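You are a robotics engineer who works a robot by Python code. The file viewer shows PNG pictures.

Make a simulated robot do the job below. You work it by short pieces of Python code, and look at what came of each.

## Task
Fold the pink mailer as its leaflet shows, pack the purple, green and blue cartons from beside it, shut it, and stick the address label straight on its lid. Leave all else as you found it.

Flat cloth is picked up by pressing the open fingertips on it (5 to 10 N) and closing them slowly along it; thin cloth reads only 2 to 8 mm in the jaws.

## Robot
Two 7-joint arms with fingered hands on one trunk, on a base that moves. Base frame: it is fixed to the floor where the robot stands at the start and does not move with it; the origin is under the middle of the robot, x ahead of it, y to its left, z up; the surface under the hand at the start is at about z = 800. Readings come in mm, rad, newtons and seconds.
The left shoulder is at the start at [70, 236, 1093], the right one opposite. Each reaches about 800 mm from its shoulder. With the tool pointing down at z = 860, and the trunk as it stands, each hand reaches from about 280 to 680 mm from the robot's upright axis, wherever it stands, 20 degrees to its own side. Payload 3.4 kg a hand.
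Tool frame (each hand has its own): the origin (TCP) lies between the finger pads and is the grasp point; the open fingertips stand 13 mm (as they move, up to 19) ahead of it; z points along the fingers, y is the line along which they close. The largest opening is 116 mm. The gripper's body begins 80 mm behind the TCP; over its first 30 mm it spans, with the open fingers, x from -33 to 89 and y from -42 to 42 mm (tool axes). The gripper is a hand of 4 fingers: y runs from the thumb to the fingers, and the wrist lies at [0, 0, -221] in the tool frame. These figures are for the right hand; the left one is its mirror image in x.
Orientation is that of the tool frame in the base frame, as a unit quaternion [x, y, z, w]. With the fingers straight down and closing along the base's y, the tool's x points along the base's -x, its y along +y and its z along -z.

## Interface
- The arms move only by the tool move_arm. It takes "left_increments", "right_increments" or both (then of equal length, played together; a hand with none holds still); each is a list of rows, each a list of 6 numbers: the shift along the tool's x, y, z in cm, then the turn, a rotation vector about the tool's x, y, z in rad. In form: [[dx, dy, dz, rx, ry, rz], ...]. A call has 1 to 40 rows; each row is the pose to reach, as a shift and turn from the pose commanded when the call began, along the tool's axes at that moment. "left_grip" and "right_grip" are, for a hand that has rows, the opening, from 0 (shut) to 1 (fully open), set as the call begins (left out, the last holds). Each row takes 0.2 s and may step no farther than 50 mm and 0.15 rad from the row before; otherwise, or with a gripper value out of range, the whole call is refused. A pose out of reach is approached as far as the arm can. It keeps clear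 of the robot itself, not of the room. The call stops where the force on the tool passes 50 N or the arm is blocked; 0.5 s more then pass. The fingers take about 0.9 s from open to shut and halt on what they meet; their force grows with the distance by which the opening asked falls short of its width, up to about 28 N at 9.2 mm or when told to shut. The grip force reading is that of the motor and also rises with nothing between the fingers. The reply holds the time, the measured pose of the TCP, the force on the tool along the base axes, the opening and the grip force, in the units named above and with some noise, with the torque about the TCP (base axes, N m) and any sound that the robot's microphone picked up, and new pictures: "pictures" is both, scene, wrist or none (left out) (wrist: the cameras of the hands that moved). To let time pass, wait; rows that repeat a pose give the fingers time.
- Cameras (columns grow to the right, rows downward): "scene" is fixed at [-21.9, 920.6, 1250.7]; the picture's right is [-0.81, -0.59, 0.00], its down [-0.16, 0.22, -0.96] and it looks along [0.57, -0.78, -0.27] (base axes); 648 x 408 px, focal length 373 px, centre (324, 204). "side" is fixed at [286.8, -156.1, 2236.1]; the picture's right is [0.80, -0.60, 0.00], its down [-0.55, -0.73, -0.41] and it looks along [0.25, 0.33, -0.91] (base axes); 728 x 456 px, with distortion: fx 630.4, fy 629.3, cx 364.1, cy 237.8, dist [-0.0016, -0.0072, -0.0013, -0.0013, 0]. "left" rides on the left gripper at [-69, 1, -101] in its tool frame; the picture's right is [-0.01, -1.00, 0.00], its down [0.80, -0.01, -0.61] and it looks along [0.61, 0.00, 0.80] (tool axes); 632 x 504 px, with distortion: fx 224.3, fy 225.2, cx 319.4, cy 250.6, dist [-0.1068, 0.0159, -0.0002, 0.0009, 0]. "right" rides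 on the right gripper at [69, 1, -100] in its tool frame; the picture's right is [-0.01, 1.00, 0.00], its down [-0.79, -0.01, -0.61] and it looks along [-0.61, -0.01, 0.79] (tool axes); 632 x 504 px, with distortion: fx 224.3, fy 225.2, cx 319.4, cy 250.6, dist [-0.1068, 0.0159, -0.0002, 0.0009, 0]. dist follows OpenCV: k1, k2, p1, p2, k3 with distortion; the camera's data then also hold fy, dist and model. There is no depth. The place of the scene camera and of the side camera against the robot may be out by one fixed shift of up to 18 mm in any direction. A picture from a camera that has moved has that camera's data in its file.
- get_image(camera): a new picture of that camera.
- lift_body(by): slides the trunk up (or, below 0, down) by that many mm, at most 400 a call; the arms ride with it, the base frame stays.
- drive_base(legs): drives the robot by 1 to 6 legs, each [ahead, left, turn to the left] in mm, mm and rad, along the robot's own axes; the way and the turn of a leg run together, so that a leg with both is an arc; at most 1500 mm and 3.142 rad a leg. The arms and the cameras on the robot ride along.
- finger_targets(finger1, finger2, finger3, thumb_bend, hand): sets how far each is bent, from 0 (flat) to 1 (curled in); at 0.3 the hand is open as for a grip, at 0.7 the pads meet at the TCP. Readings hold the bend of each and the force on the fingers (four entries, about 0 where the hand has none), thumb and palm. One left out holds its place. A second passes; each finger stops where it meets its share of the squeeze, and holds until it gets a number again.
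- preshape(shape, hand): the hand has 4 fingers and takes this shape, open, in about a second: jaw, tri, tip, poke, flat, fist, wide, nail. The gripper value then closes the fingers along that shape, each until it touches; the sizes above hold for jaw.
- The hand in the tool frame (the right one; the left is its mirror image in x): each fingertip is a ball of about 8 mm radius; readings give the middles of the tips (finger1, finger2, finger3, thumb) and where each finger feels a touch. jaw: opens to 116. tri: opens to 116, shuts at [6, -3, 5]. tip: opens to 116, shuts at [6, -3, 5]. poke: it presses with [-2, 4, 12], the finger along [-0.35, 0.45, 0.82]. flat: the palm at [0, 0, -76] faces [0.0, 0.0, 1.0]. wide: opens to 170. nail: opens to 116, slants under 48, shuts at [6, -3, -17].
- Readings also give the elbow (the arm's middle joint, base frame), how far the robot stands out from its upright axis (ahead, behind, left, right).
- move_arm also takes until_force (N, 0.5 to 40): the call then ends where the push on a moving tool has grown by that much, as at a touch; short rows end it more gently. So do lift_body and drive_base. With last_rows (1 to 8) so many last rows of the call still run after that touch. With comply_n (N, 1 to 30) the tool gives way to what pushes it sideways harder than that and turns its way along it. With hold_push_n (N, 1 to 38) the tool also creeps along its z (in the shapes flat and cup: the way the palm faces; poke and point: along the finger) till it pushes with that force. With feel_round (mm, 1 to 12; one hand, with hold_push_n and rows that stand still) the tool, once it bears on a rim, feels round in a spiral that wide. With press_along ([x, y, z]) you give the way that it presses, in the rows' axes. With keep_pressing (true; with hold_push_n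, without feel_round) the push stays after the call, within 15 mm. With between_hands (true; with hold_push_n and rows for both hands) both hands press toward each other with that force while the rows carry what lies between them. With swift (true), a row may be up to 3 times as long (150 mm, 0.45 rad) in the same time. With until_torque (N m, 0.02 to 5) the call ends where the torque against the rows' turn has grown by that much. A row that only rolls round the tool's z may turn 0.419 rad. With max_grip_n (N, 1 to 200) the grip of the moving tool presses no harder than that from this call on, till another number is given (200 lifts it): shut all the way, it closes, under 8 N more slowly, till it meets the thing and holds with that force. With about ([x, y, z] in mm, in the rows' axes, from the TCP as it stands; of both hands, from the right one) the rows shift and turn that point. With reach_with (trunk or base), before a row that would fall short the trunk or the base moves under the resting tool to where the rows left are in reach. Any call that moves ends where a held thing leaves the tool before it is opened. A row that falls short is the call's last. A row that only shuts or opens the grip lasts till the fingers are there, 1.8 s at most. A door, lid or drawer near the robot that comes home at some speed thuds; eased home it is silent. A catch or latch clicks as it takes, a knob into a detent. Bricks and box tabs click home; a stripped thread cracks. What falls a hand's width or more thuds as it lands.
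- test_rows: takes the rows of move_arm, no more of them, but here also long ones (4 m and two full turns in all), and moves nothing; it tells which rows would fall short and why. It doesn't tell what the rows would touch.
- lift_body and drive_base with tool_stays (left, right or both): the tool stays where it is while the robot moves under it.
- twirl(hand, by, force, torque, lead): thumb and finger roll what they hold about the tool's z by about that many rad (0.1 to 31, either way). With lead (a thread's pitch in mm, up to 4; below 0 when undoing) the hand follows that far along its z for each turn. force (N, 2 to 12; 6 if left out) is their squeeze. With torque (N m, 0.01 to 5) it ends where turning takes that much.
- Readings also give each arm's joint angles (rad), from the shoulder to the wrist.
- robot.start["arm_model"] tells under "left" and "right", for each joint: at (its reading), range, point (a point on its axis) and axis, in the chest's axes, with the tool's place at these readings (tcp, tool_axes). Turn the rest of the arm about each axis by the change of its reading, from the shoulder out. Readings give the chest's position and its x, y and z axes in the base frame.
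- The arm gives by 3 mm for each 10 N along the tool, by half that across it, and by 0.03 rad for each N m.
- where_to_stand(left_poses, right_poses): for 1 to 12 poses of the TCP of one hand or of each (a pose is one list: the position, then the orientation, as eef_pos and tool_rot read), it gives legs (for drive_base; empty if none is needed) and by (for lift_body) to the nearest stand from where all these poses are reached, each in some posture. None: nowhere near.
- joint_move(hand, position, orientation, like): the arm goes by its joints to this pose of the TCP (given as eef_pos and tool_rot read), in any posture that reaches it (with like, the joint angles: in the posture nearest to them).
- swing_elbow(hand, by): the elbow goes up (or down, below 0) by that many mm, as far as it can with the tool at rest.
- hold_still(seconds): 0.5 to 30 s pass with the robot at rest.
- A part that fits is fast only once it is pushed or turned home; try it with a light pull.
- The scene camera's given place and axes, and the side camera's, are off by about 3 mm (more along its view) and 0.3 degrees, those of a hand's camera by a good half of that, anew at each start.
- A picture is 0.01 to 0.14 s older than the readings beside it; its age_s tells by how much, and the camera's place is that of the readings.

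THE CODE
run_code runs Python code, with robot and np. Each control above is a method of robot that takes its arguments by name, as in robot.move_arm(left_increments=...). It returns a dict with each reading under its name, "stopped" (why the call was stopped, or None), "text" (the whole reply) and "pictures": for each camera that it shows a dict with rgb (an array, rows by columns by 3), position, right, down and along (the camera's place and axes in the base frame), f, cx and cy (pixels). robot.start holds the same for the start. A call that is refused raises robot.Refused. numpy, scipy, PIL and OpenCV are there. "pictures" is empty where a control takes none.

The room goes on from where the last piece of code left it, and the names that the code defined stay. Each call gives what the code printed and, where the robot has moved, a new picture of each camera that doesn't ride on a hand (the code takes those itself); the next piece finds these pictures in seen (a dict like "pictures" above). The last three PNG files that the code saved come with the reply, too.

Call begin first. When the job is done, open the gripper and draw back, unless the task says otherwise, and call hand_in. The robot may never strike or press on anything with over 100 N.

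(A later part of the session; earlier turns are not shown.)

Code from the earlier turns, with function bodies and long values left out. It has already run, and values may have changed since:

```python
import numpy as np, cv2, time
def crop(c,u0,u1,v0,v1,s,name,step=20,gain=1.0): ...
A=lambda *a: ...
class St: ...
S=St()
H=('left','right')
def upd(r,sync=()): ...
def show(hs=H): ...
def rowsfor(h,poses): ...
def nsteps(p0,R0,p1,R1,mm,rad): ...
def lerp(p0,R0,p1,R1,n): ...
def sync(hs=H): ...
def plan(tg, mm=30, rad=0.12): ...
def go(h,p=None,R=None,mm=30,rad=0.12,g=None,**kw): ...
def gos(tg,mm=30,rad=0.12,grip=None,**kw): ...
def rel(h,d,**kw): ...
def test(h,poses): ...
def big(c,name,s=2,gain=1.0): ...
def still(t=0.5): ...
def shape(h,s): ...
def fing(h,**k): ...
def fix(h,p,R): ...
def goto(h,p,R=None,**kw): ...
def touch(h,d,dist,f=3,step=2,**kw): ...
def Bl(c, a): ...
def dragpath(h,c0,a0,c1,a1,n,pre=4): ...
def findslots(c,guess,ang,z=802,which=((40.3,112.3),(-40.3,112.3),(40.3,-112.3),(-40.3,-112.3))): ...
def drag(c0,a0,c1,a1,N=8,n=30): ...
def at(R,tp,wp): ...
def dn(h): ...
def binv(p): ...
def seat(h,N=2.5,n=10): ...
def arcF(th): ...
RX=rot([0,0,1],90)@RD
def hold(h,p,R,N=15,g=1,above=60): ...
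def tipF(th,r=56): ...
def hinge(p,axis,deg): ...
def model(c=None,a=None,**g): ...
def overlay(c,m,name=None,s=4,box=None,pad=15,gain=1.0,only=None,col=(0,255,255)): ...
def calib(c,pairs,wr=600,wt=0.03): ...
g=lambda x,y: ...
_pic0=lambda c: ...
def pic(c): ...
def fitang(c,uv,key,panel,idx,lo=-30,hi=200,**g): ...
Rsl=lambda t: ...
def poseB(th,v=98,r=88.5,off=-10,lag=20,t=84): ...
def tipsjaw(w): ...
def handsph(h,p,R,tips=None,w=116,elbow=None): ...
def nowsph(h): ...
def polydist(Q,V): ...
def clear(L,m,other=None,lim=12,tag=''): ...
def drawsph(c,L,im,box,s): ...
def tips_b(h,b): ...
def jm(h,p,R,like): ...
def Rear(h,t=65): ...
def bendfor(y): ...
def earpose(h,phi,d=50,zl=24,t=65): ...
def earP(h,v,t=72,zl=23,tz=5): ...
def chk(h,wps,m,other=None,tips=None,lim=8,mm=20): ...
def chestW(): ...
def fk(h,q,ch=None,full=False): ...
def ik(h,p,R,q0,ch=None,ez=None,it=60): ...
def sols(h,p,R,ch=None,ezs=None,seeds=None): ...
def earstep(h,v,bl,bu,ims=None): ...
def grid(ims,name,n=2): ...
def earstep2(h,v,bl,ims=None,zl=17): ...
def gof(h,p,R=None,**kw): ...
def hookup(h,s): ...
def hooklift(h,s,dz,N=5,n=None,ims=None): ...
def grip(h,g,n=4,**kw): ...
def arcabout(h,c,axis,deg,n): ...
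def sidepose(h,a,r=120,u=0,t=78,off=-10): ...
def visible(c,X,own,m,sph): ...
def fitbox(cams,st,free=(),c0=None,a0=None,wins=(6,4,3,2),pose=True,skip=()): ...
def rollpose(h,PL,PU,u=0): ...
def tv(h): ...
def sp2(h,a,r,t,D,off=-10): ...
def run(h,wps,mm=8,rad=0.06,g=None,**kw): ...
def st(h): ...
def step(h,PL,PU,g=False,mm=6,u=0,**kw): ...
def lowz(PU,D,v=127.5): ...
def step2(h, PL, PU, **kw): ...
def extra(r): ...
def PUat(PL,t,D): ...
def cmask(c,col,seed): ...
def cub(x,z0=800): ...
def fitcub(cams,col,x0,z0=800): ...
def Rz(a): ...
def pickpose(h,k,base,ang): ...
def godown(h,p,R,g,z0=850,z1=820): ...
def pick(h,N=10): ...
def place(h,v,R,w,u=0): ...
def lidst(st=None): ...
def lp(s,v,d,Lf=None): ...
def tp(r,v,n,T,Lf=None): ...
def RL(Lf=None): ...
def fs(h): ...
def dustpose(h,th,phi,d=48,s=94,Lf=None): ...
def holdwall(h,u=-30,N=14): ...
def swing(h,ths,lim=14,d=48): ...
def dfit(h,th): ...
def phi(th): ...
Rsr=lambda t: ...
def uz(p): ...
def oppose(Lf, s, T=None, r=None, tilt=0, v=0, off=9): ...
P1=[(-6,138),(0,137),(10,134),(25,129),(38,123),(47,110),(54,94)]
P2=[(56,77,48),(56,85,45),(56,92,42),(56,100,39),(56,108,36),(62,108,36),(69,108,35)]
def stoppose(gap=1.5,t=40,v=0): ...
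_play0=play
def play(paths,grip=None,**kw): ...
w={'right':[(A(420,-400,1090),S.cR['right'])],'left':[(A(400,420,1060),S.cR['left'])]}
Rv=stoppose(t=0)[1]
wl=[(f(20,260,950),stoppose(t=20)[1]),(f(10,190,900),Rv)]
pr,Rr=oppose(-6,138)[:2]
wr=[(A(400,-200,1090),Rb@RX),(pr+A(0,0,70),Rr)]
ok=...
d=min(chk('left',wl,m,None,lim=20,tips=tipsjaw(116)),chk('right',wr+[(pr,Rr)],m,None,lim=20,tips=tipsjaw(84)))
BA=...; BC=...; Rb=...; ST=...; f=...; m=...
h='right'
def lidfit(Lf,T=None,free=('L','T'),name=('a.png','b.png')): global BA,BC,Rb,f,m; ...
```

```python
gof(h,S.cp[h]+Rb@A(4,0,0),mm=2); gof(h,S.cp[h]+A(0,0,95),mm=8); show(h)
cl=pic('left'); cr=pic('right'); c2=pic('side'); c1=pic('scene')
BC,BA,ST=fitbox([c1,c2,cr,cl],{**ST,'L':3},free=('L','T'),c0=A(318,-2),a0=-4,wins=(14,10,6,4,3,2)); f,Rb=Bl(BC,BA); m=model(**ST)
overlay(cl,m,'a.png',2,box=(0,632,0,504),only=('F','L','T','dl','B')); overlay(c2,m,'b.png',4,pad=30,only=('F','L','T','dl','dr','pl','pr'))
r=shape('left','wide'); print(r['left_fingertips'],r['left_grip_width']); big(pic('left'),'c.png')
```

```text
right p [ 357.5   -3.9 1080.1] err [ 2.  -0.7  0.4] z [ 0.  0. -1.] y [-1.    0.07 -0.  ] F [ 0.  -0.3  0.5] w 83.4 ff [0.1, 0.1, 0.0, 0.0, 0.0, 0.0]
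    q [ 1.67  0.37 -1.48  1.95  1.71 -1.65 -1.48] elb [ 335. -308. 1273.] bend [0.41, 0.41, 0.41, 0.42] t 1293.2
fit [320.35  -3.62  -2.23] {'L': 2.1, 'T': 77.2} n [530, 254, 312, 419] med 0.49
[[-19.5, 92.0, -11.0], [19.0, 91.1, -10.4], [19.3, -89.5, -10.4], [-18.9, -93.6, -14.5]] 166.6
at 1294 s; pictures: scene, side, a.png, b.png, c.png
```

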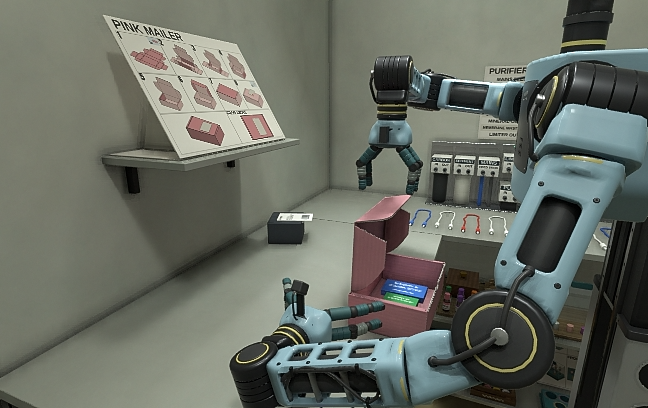

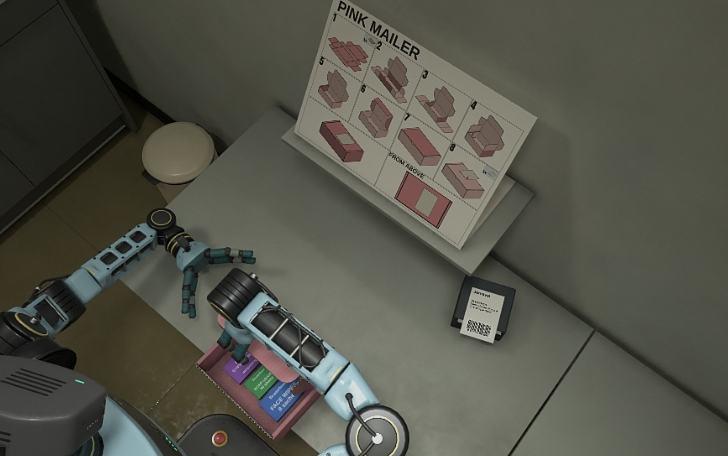

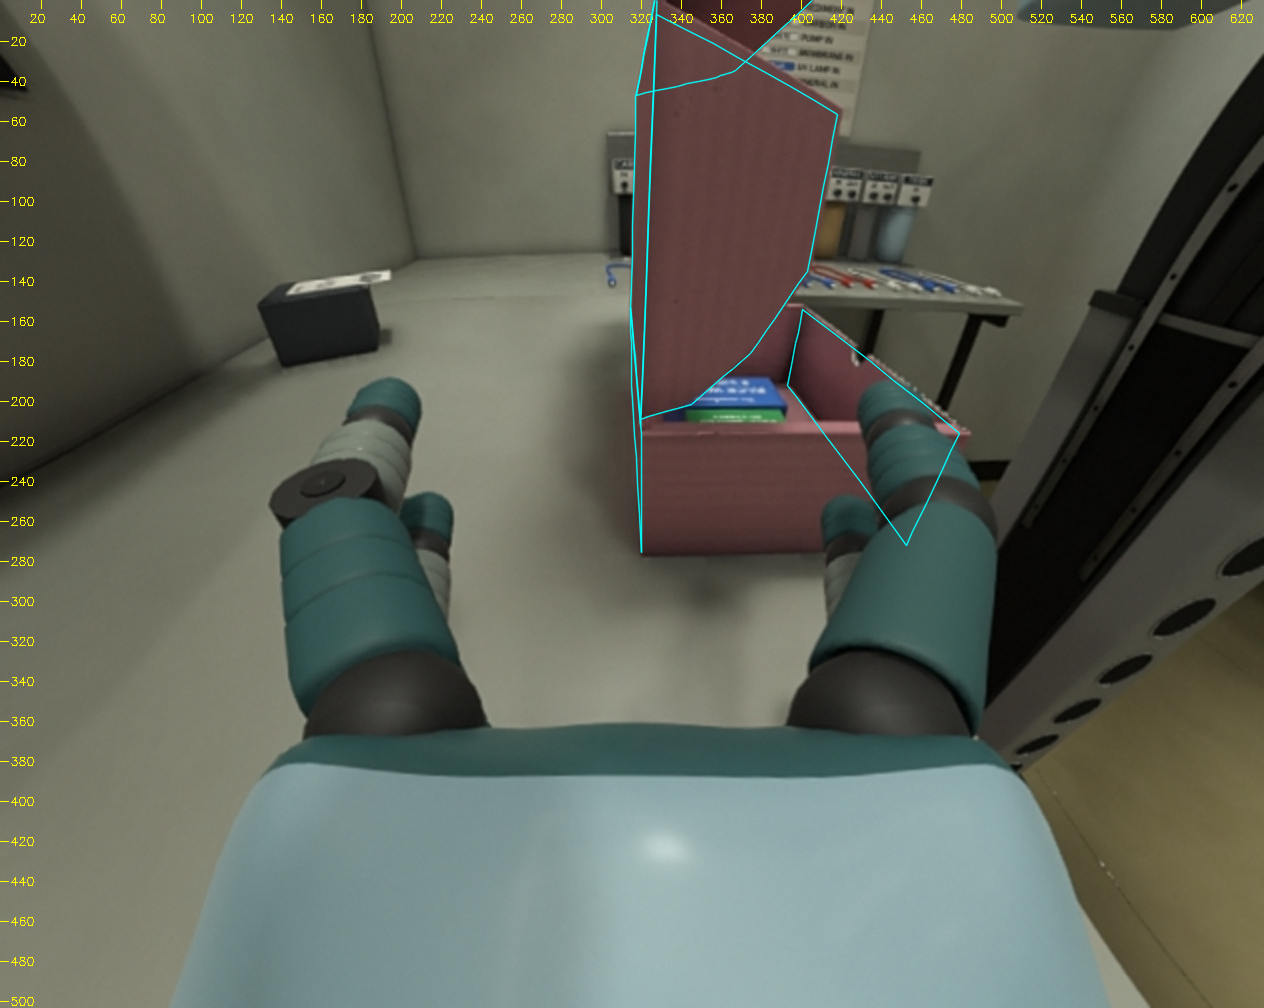

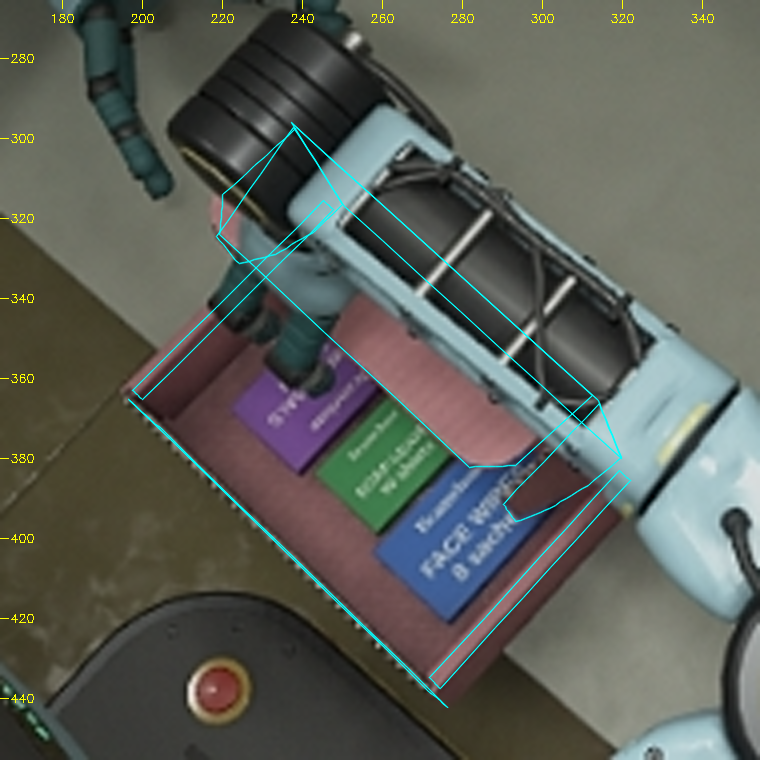

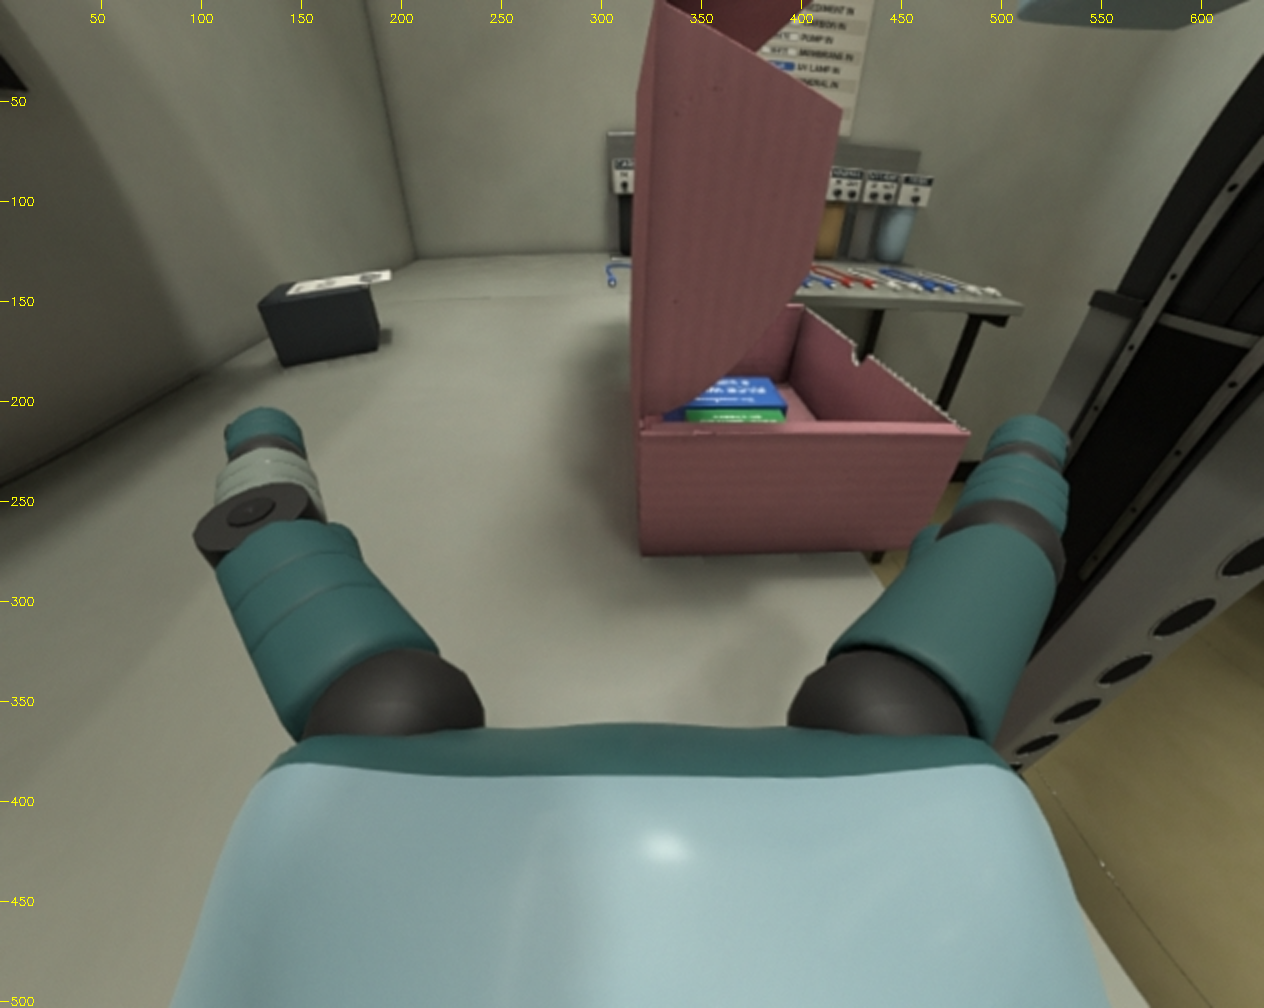

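```python
h='left'; r=still(0.5); print(r['left_fingertips'],r['left_grip_width'])
TW=np.array(r['left_fingertips']).mean(0); print(TW)
def widepose(v,t=10,z=850):
    R=stoppose(t=t)[1]; return at(R,(0,0,TW[2]),f(0,v,z)),R
clear(handsph(h,*widepose(115.5),tips=r['left_fingertips']),m,nowsph('right'),lim=15)
test(h,[widepose(190,z=880),widepose(140),widepose(115.5),(widepose(115.5)[0]+A(75,0,0),widepose(115.5)[1])])
gos({h:[widepose(185,z=880),widepose(145)]},mm=15); fix(h,*widepose(140)); show(h)
cl=pic('left'); c2=pic('side'); c1=pic('scene'); cr=pic('right')
bc,ba,_=fitbox([cl],ST); bc,ba,_=fitbox([cl,cr,c1,c2],ST)
overlay(cl,m,'a.png',2,box=(0,632,0,504),only=('F','L','sl','B')); crop(c1,260,460,230,380,5,'b.png')
```

```text
[[-19.3, 92.1, -12.1], [19.5, 93.1, -12.9], [19.3, -91.9, -11.4], [-19.0, -95.0, -14.2]] 167.9
[  0.12  -0.43 -12.65]
 mid0/sl:0 mid0/B:2 mid0/eBl:2 mid3/sl:3 mid2/sl:3 mid1/sl:5 mid3/F:5 mid3/eFl:5 mid0/pl:5 mid2/eFl:5 mid2/F:5 tip2/sl:5
every row is in reach
left fingertips at the last pose, as now bent (base frame): [[419.0, 354.0, 870.0], [420.0, 362.0, 832.0], [237.0, 325.0, 832.0], [235.0, 321.0, 870.0]]
left p [324.5 125.2 848.2] err [-0.8  1.4  0.4] z [-0.04 -0.98 -0.17] y [ 1.   -0.04  0.01] F [ 0.6 -0.5 -0.4] w 168.0 ff [0.0, 0.1, 0.0, 0.0, 0.1, 0.0]
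    q [-0.19  0.56 -0.21  1.54  1.97 -1.39 -0.31] elb [  52.  378. 1005.] bend [0.01, 0.0, 0.01, 0.0] t 1297.8
fit [321.67  -4.26  -2.26] {} n [435] med 0.79
fit [320.99  -3.65  -2.22] {} n [436, 304, 518, 253] med 0.59
at 1298 s; pictures: scene, side, a.png, b.png
```

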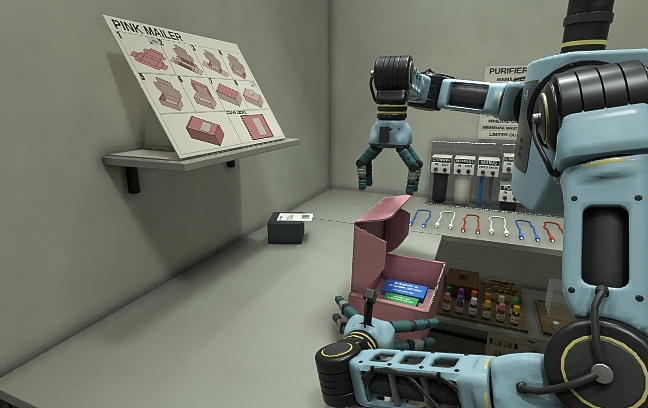

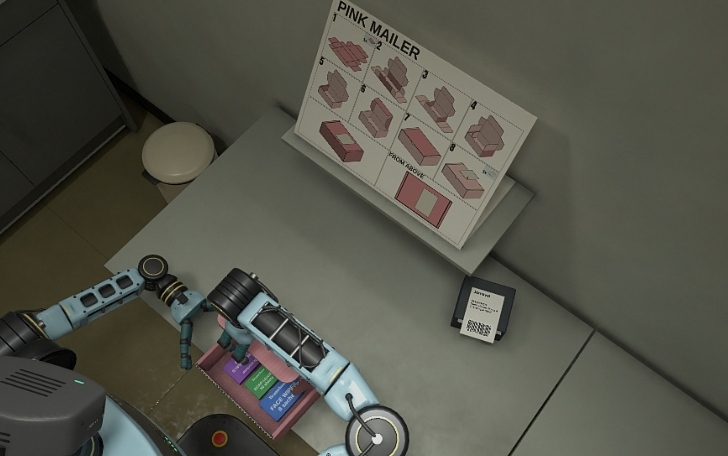

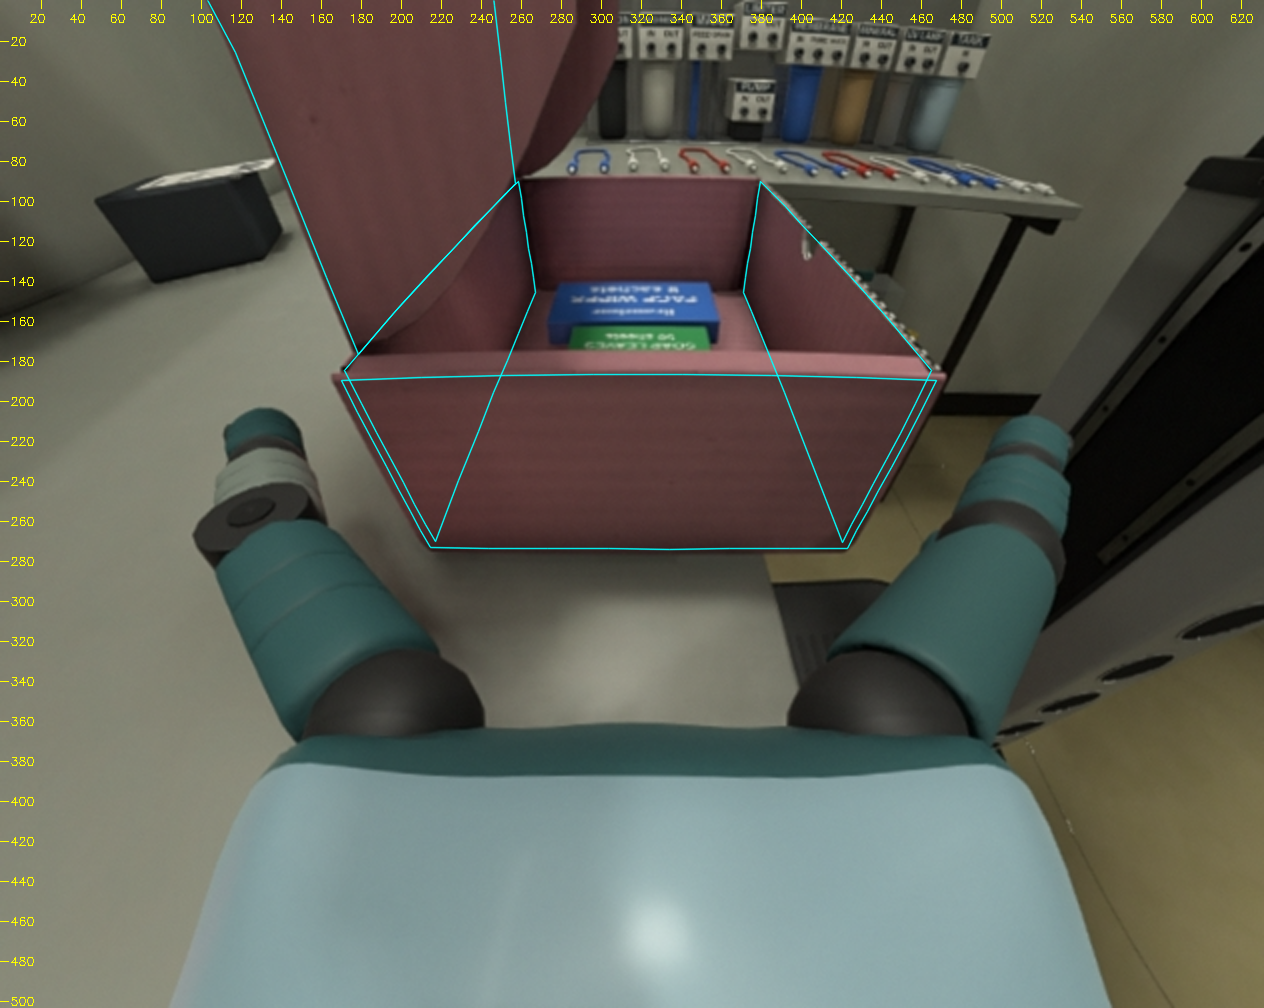

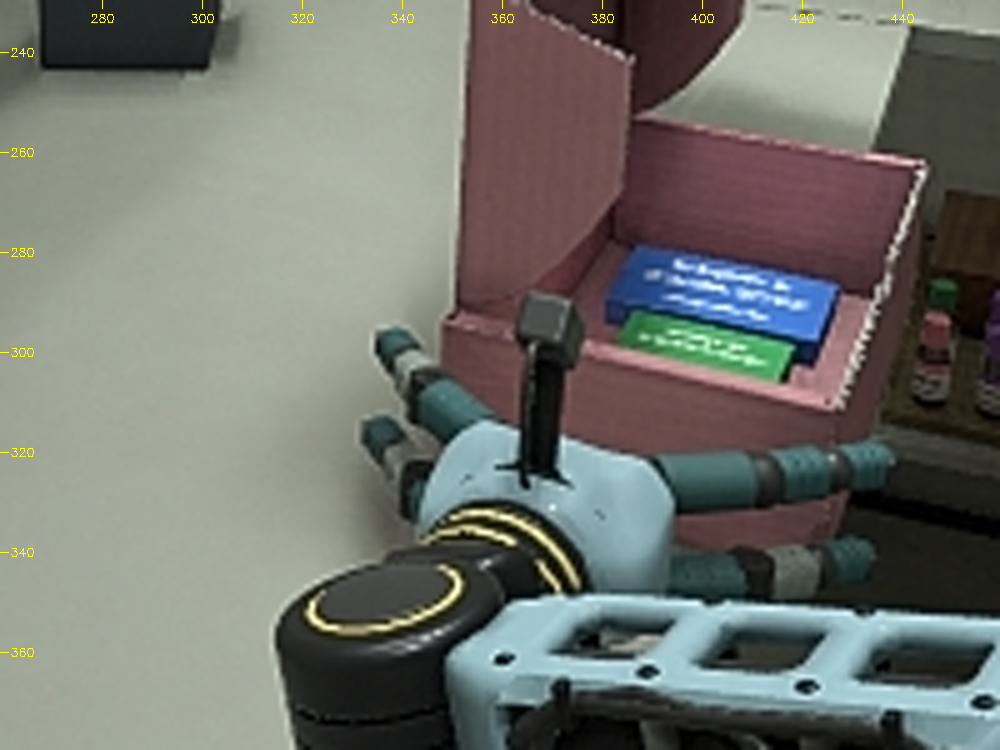

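```python
import inspect
big(pic('side'),'a.png'); big(pic('scene'),'b.png'); big(pic('left'),'c.png')
```

```text
at 1298 s; pictures: a.png, b.png, c.png
```

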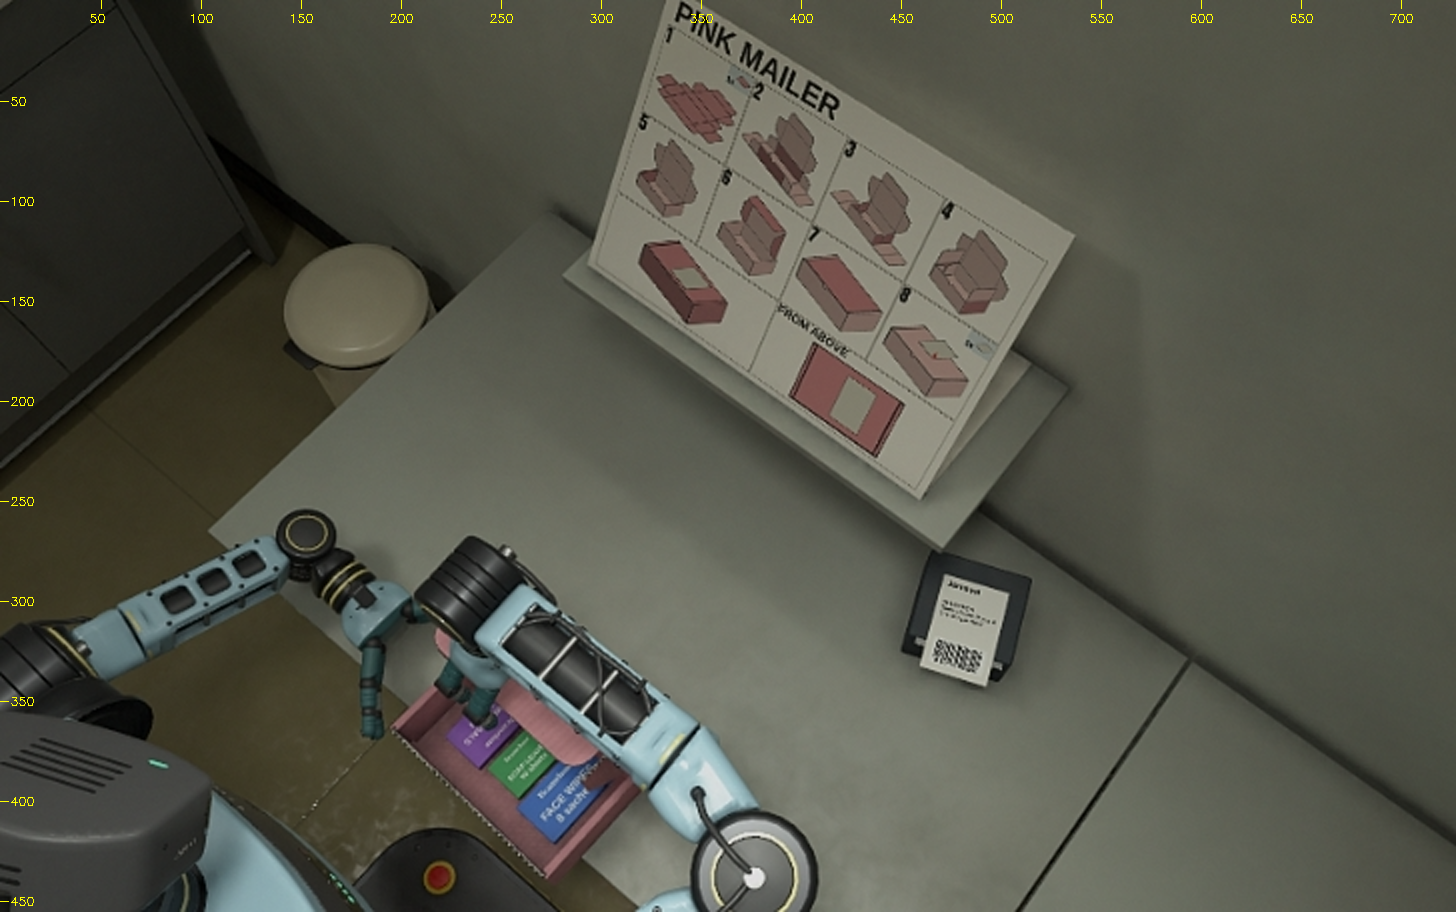

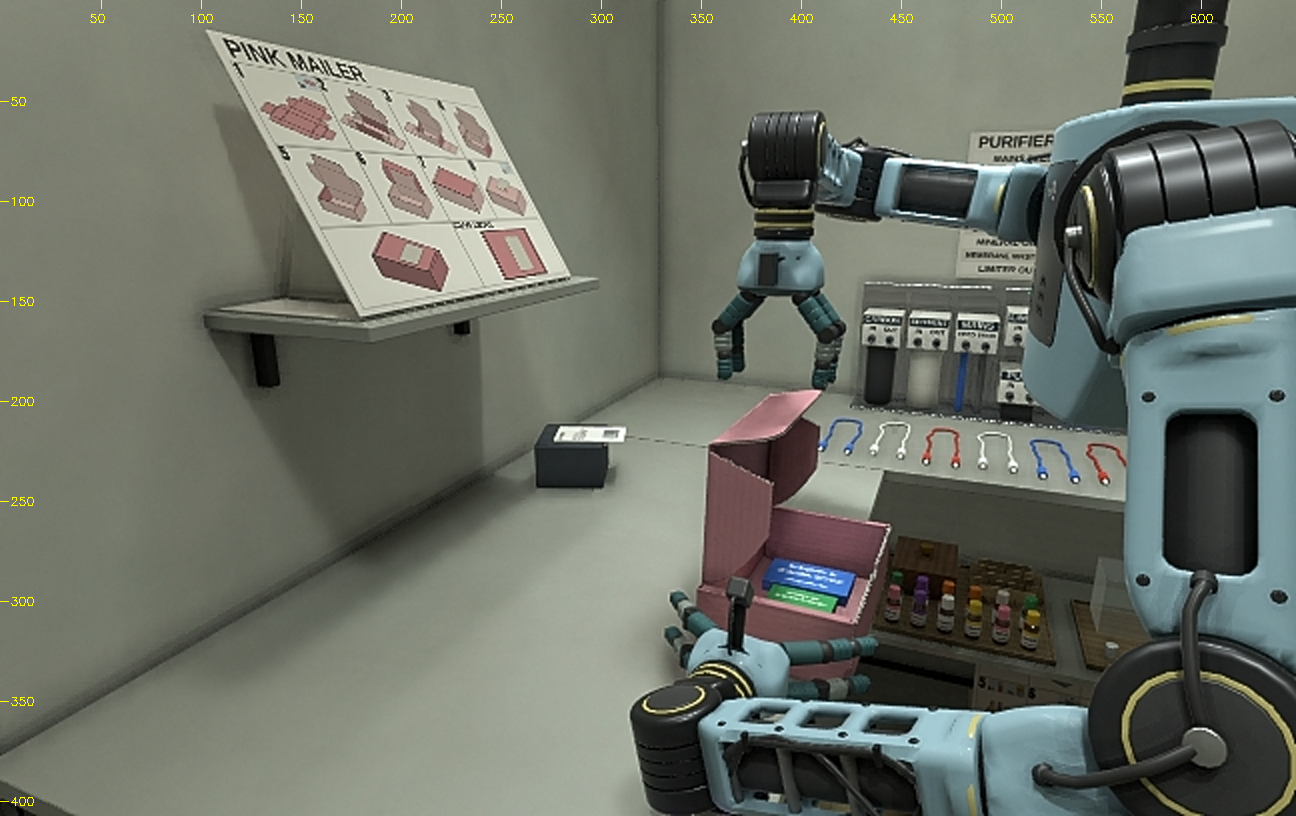

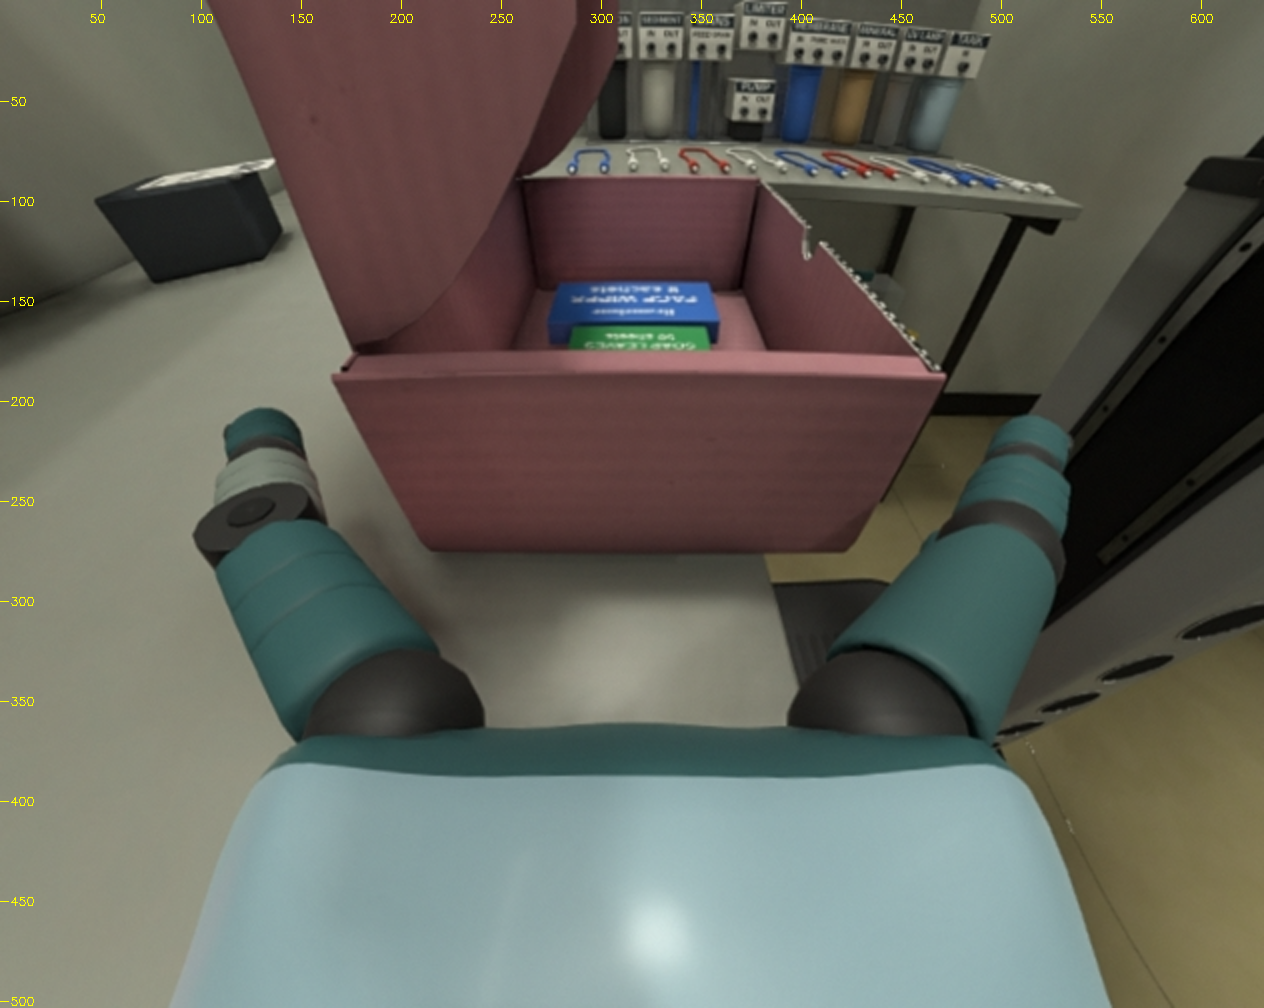

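```python
h='left'
p,R=widepose(115.5)
r=go(h,p,R,mm=3,until_force=2); print(r.get('stopped')); st(h)
print(np.array(S.r['left_fingertips']).round(1), [binv(S.p[h]+S.R[h]@A(*t)).round(1) for t in S.r['left_fingertips']])
big(pic('left'),'a.png'); crop(pic('side'),140,340,260,450,5,'b.png')
```

```text
None
left F [ 0.4  0.2 -0.6] err [ 0.7  1.2 -1.3] w 169.0 ff [0.0, 0.1, 0.0, 0.0, 0.2, 0.1] tips [[95.7, 114.7, 66.8], [93.9, 120.4, 28.8], [-91.1, 118.8, 28.4], [-94.3, 114.8, 66.6]]
[[-18.9  95.  -14.1]
 [ 19.5  93.1 -12.9]
 [ 19.3 -91.9 -11.4]
 [-19.  -95.  -14.2]] [array([ 95.7, 114.7, 867.8]), array([ 93.9, 120.4, 829.8]), array([-91.1, 118.8, 829.4]), array([-94.3, 114.8, 867.6])]
at 1300 s; pictures: scene, side, a.png, b.png
```

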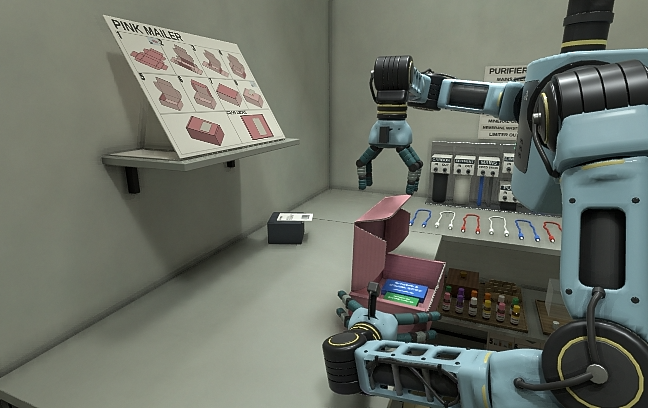

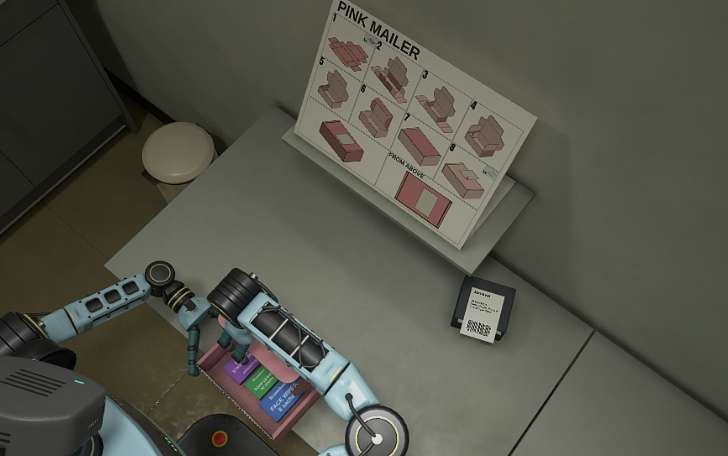

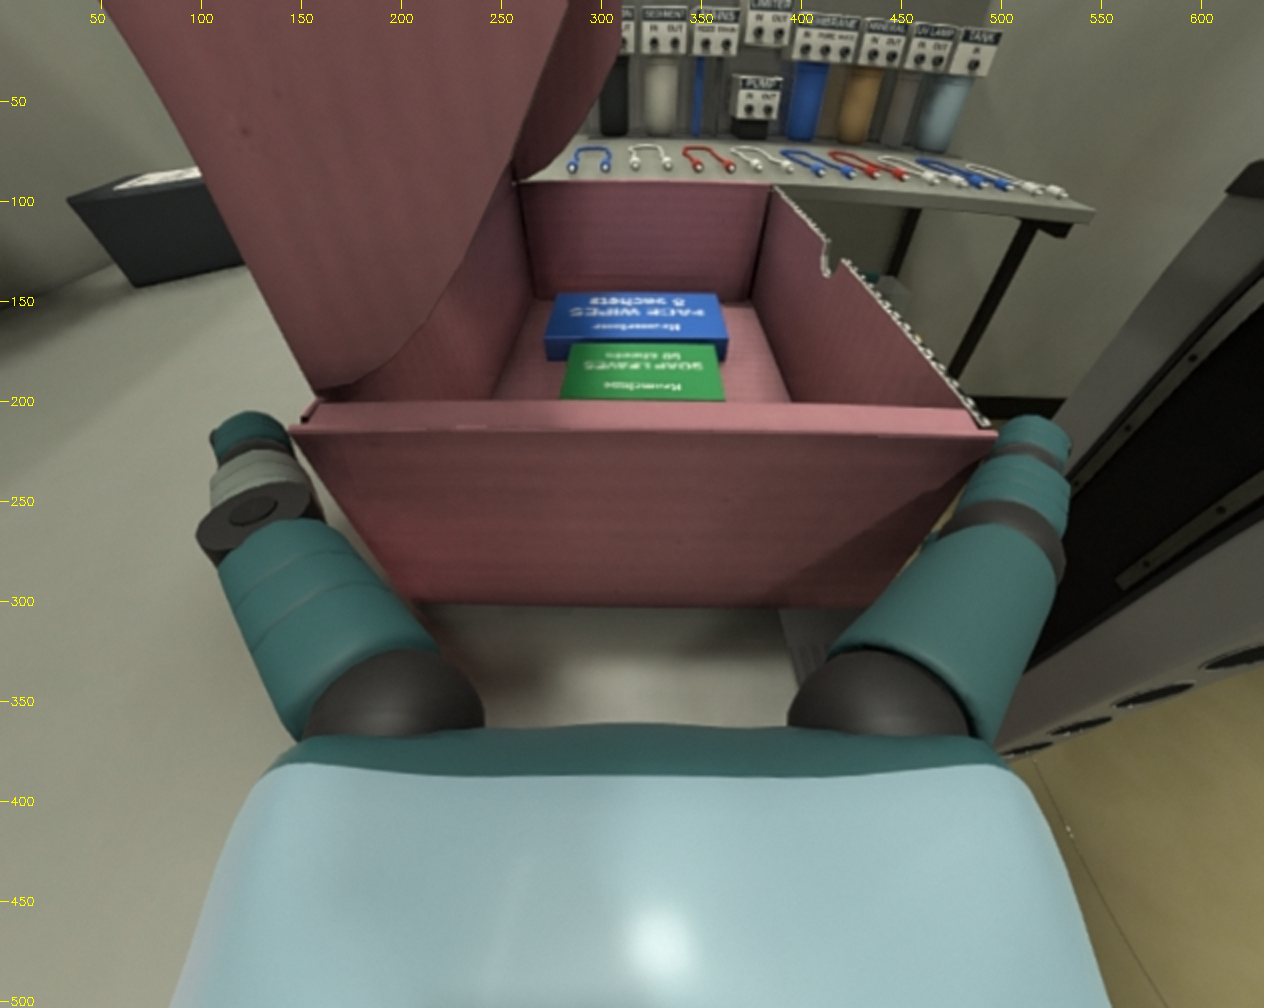

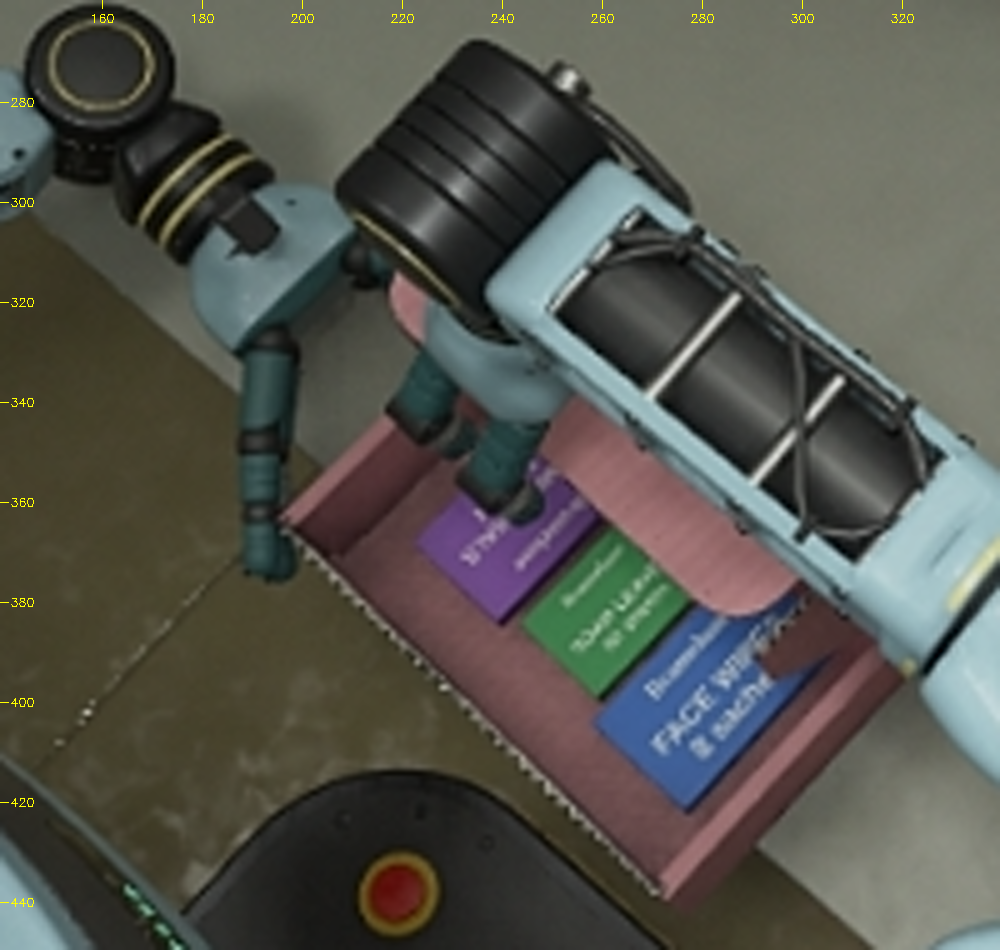

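```python
r=grip('left',0.88,4,max_grip_n=10); st('left'); print(r['text'][:900])
r=grip('left',0.80,5); st('left')
big(pic('left'),'a.png'); crop(pic('side'),140,340,260,450,5,'b.png')
```

```text
left F [ 1.1  0.5 -0.3] err [ 0.9  1.4 -1.1] w 156.0 ff [2.0, 2.0, 1.6, 0.0, 2.7, 0.1] tips [[89.0, 109.6, 66.4], [85.9, 114.1, 28.6], [-82.5, 112.1, 27.4], [-84.4, 107.6, 65.3]]
time: 1301.5
left_eef_pos: [259.4, 313.3, 846.7]
left_tool_rot: [0.487, 0.594, -0.404, 0.496]
left_wrist_force: [1.0, 0.7, -0.3]
left_mean force: [-0.17, 0.73, 0.39]
left_torque: [0.04, 0.02, 0.02]
left_grip_width: 156.0
left_finger_force: 5.2
left_shape: wide
left_bend: [0.05, 0.1, 0.12, 0.3]
left_finger forces: [2.0, 2.0, 1.6, 0.0, 2.7, 0.1]
left_fingertips: [[-19.2, 88.2, -8.4], [18.8, 85.0, -6.0], [19.2, -83.4, -4.5], [-18.9, -85.2, -6.9]]
left_touch: [[-18.8, 80.0, -8.7], [18.2, 80.9, -2.1], [18.1, -75.7, -5.2], [-18.2, -75.8, -11.8]]
left_joint angles: [-0.188, 0.534, -0.246, 1.58, 1.929, -1.337, -0.272]
left_elbow: [-68.9, 511.0, 1002.3]
right_eef_pos: [316.4, 219.7, 1080.8]
right_tool_rot: [0.762, -0.648, -0.001, -0.002]
right_wrist_force: [0.1, 0.0, 0.8]
right_mean force: [-0.01, -0.05, -0.13]
right_torque: [0.01, 0.01, 0.01]
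right_grip_width: 83.4
right_finger_force: 0.0
right_
left F [0.  0.1 0.3] err [ 0.8  1.4 -1.2] w 147.8 ff [0.5, 0.1, 0.2, 0.0, 0.1, 0.0] tips [[84.8, 106.9, 65.1], [78.8, 109.5, 27.7], [-77.0, 110.2, 27.7], [-79.8, 106.5, 65.6]]
at 1303 s; pictures: scene, side, a.png, b.png
```

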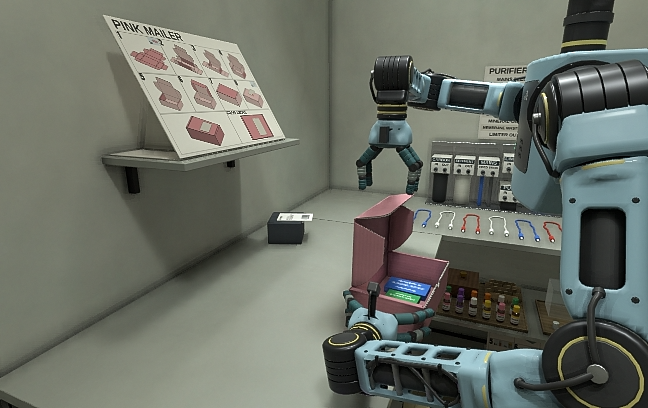

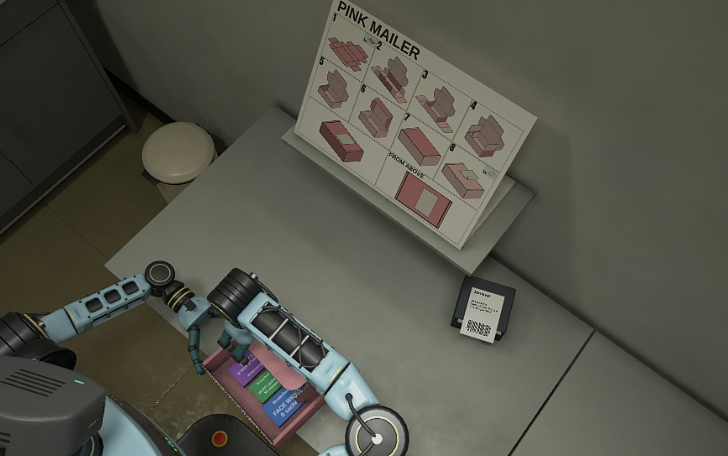

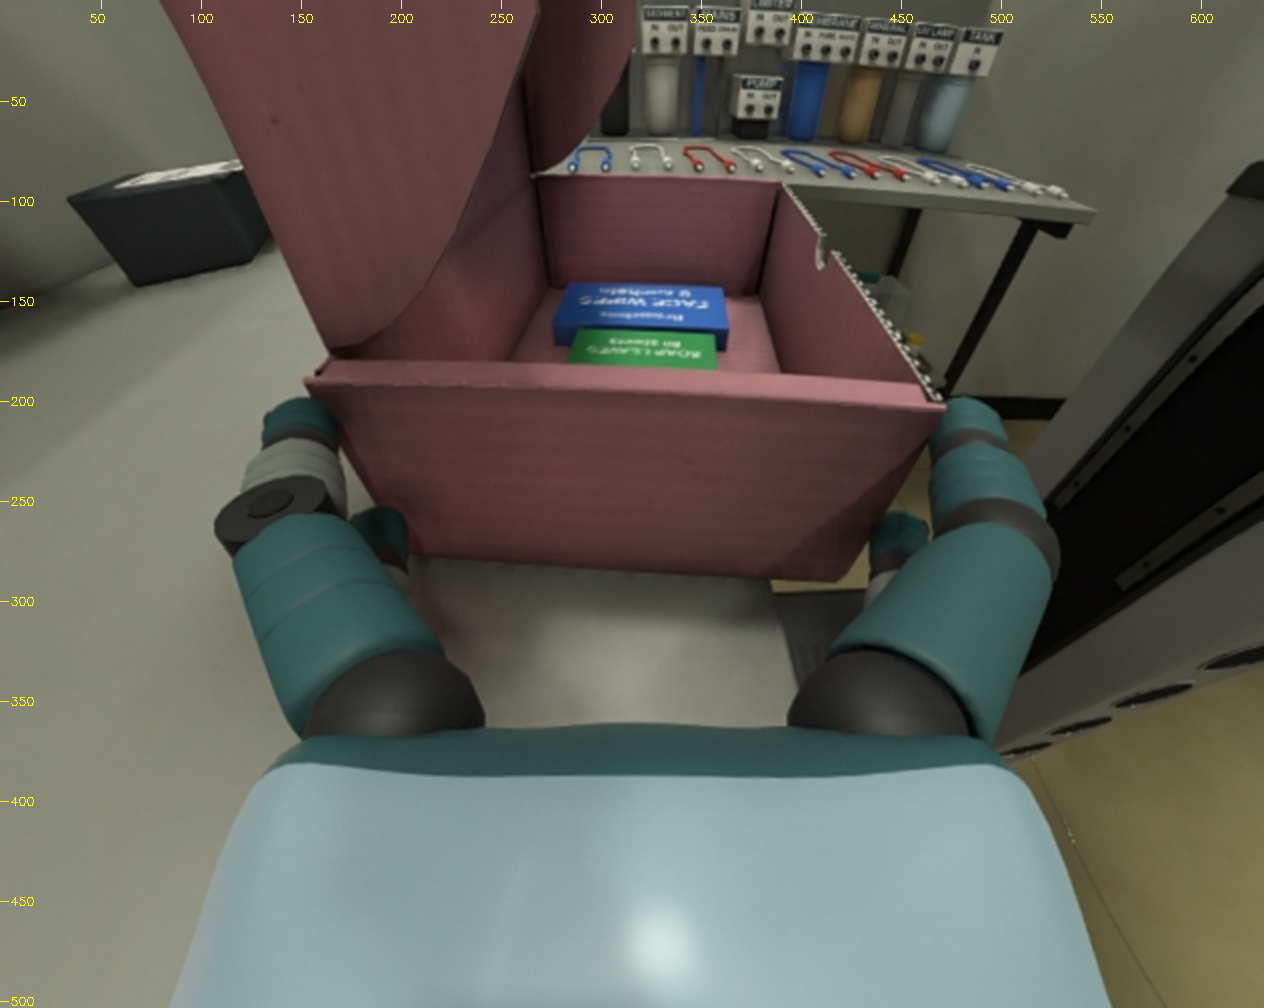

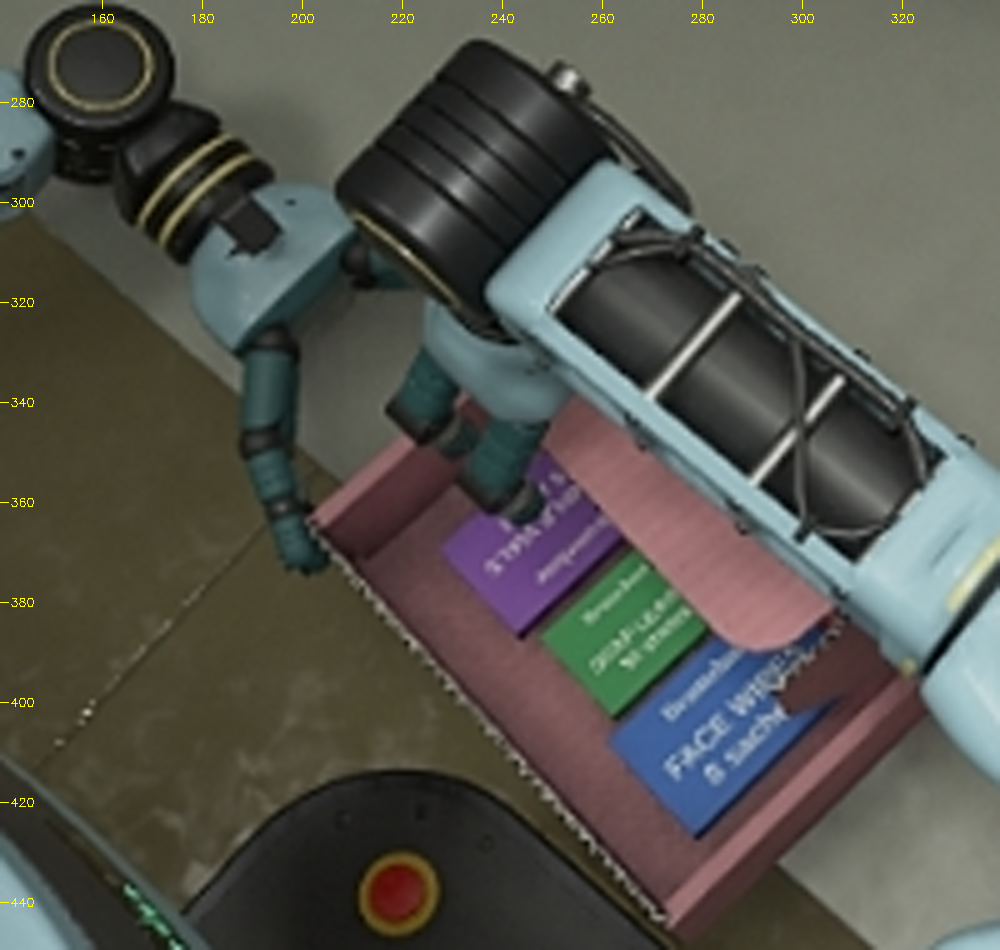

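```python
h='left'
rel(h,Rb@A(0,45,0),mm=8); rel(h,A(0,10,40),mm=15)
shape(h,'jaw'); grip(h,1,3,max_grip_n=200)
cs=[pic('scene'),pic('side'),pic('right'),pic('left')]
bc,ba,s_=fitbox(cs,ST,free=('L','T','dl','dr'),c0=A(319,-20),a0=-5.5,wins=(12,8,6,4,3,2))
mm_=model(bc,ba,**s_); overlay(cs[1],mm_,'a.png',5); overlay(cs[3],mm_,'b.png',2,box=(0,632,0,504))
```

```text
STOPPED: stopped in row 4 (left hand): the held thing left the tool; the commanded pose is now the measured one
fit [323.21 -21.79  -8.03] {'L': 0.9, 'T': 78.2, 'dl': 115.0, 'dr': 90.2} n [474, 255, 290, 518] med 0.67
at 1307 s; pictures: scene, side, a.png, b.png
```

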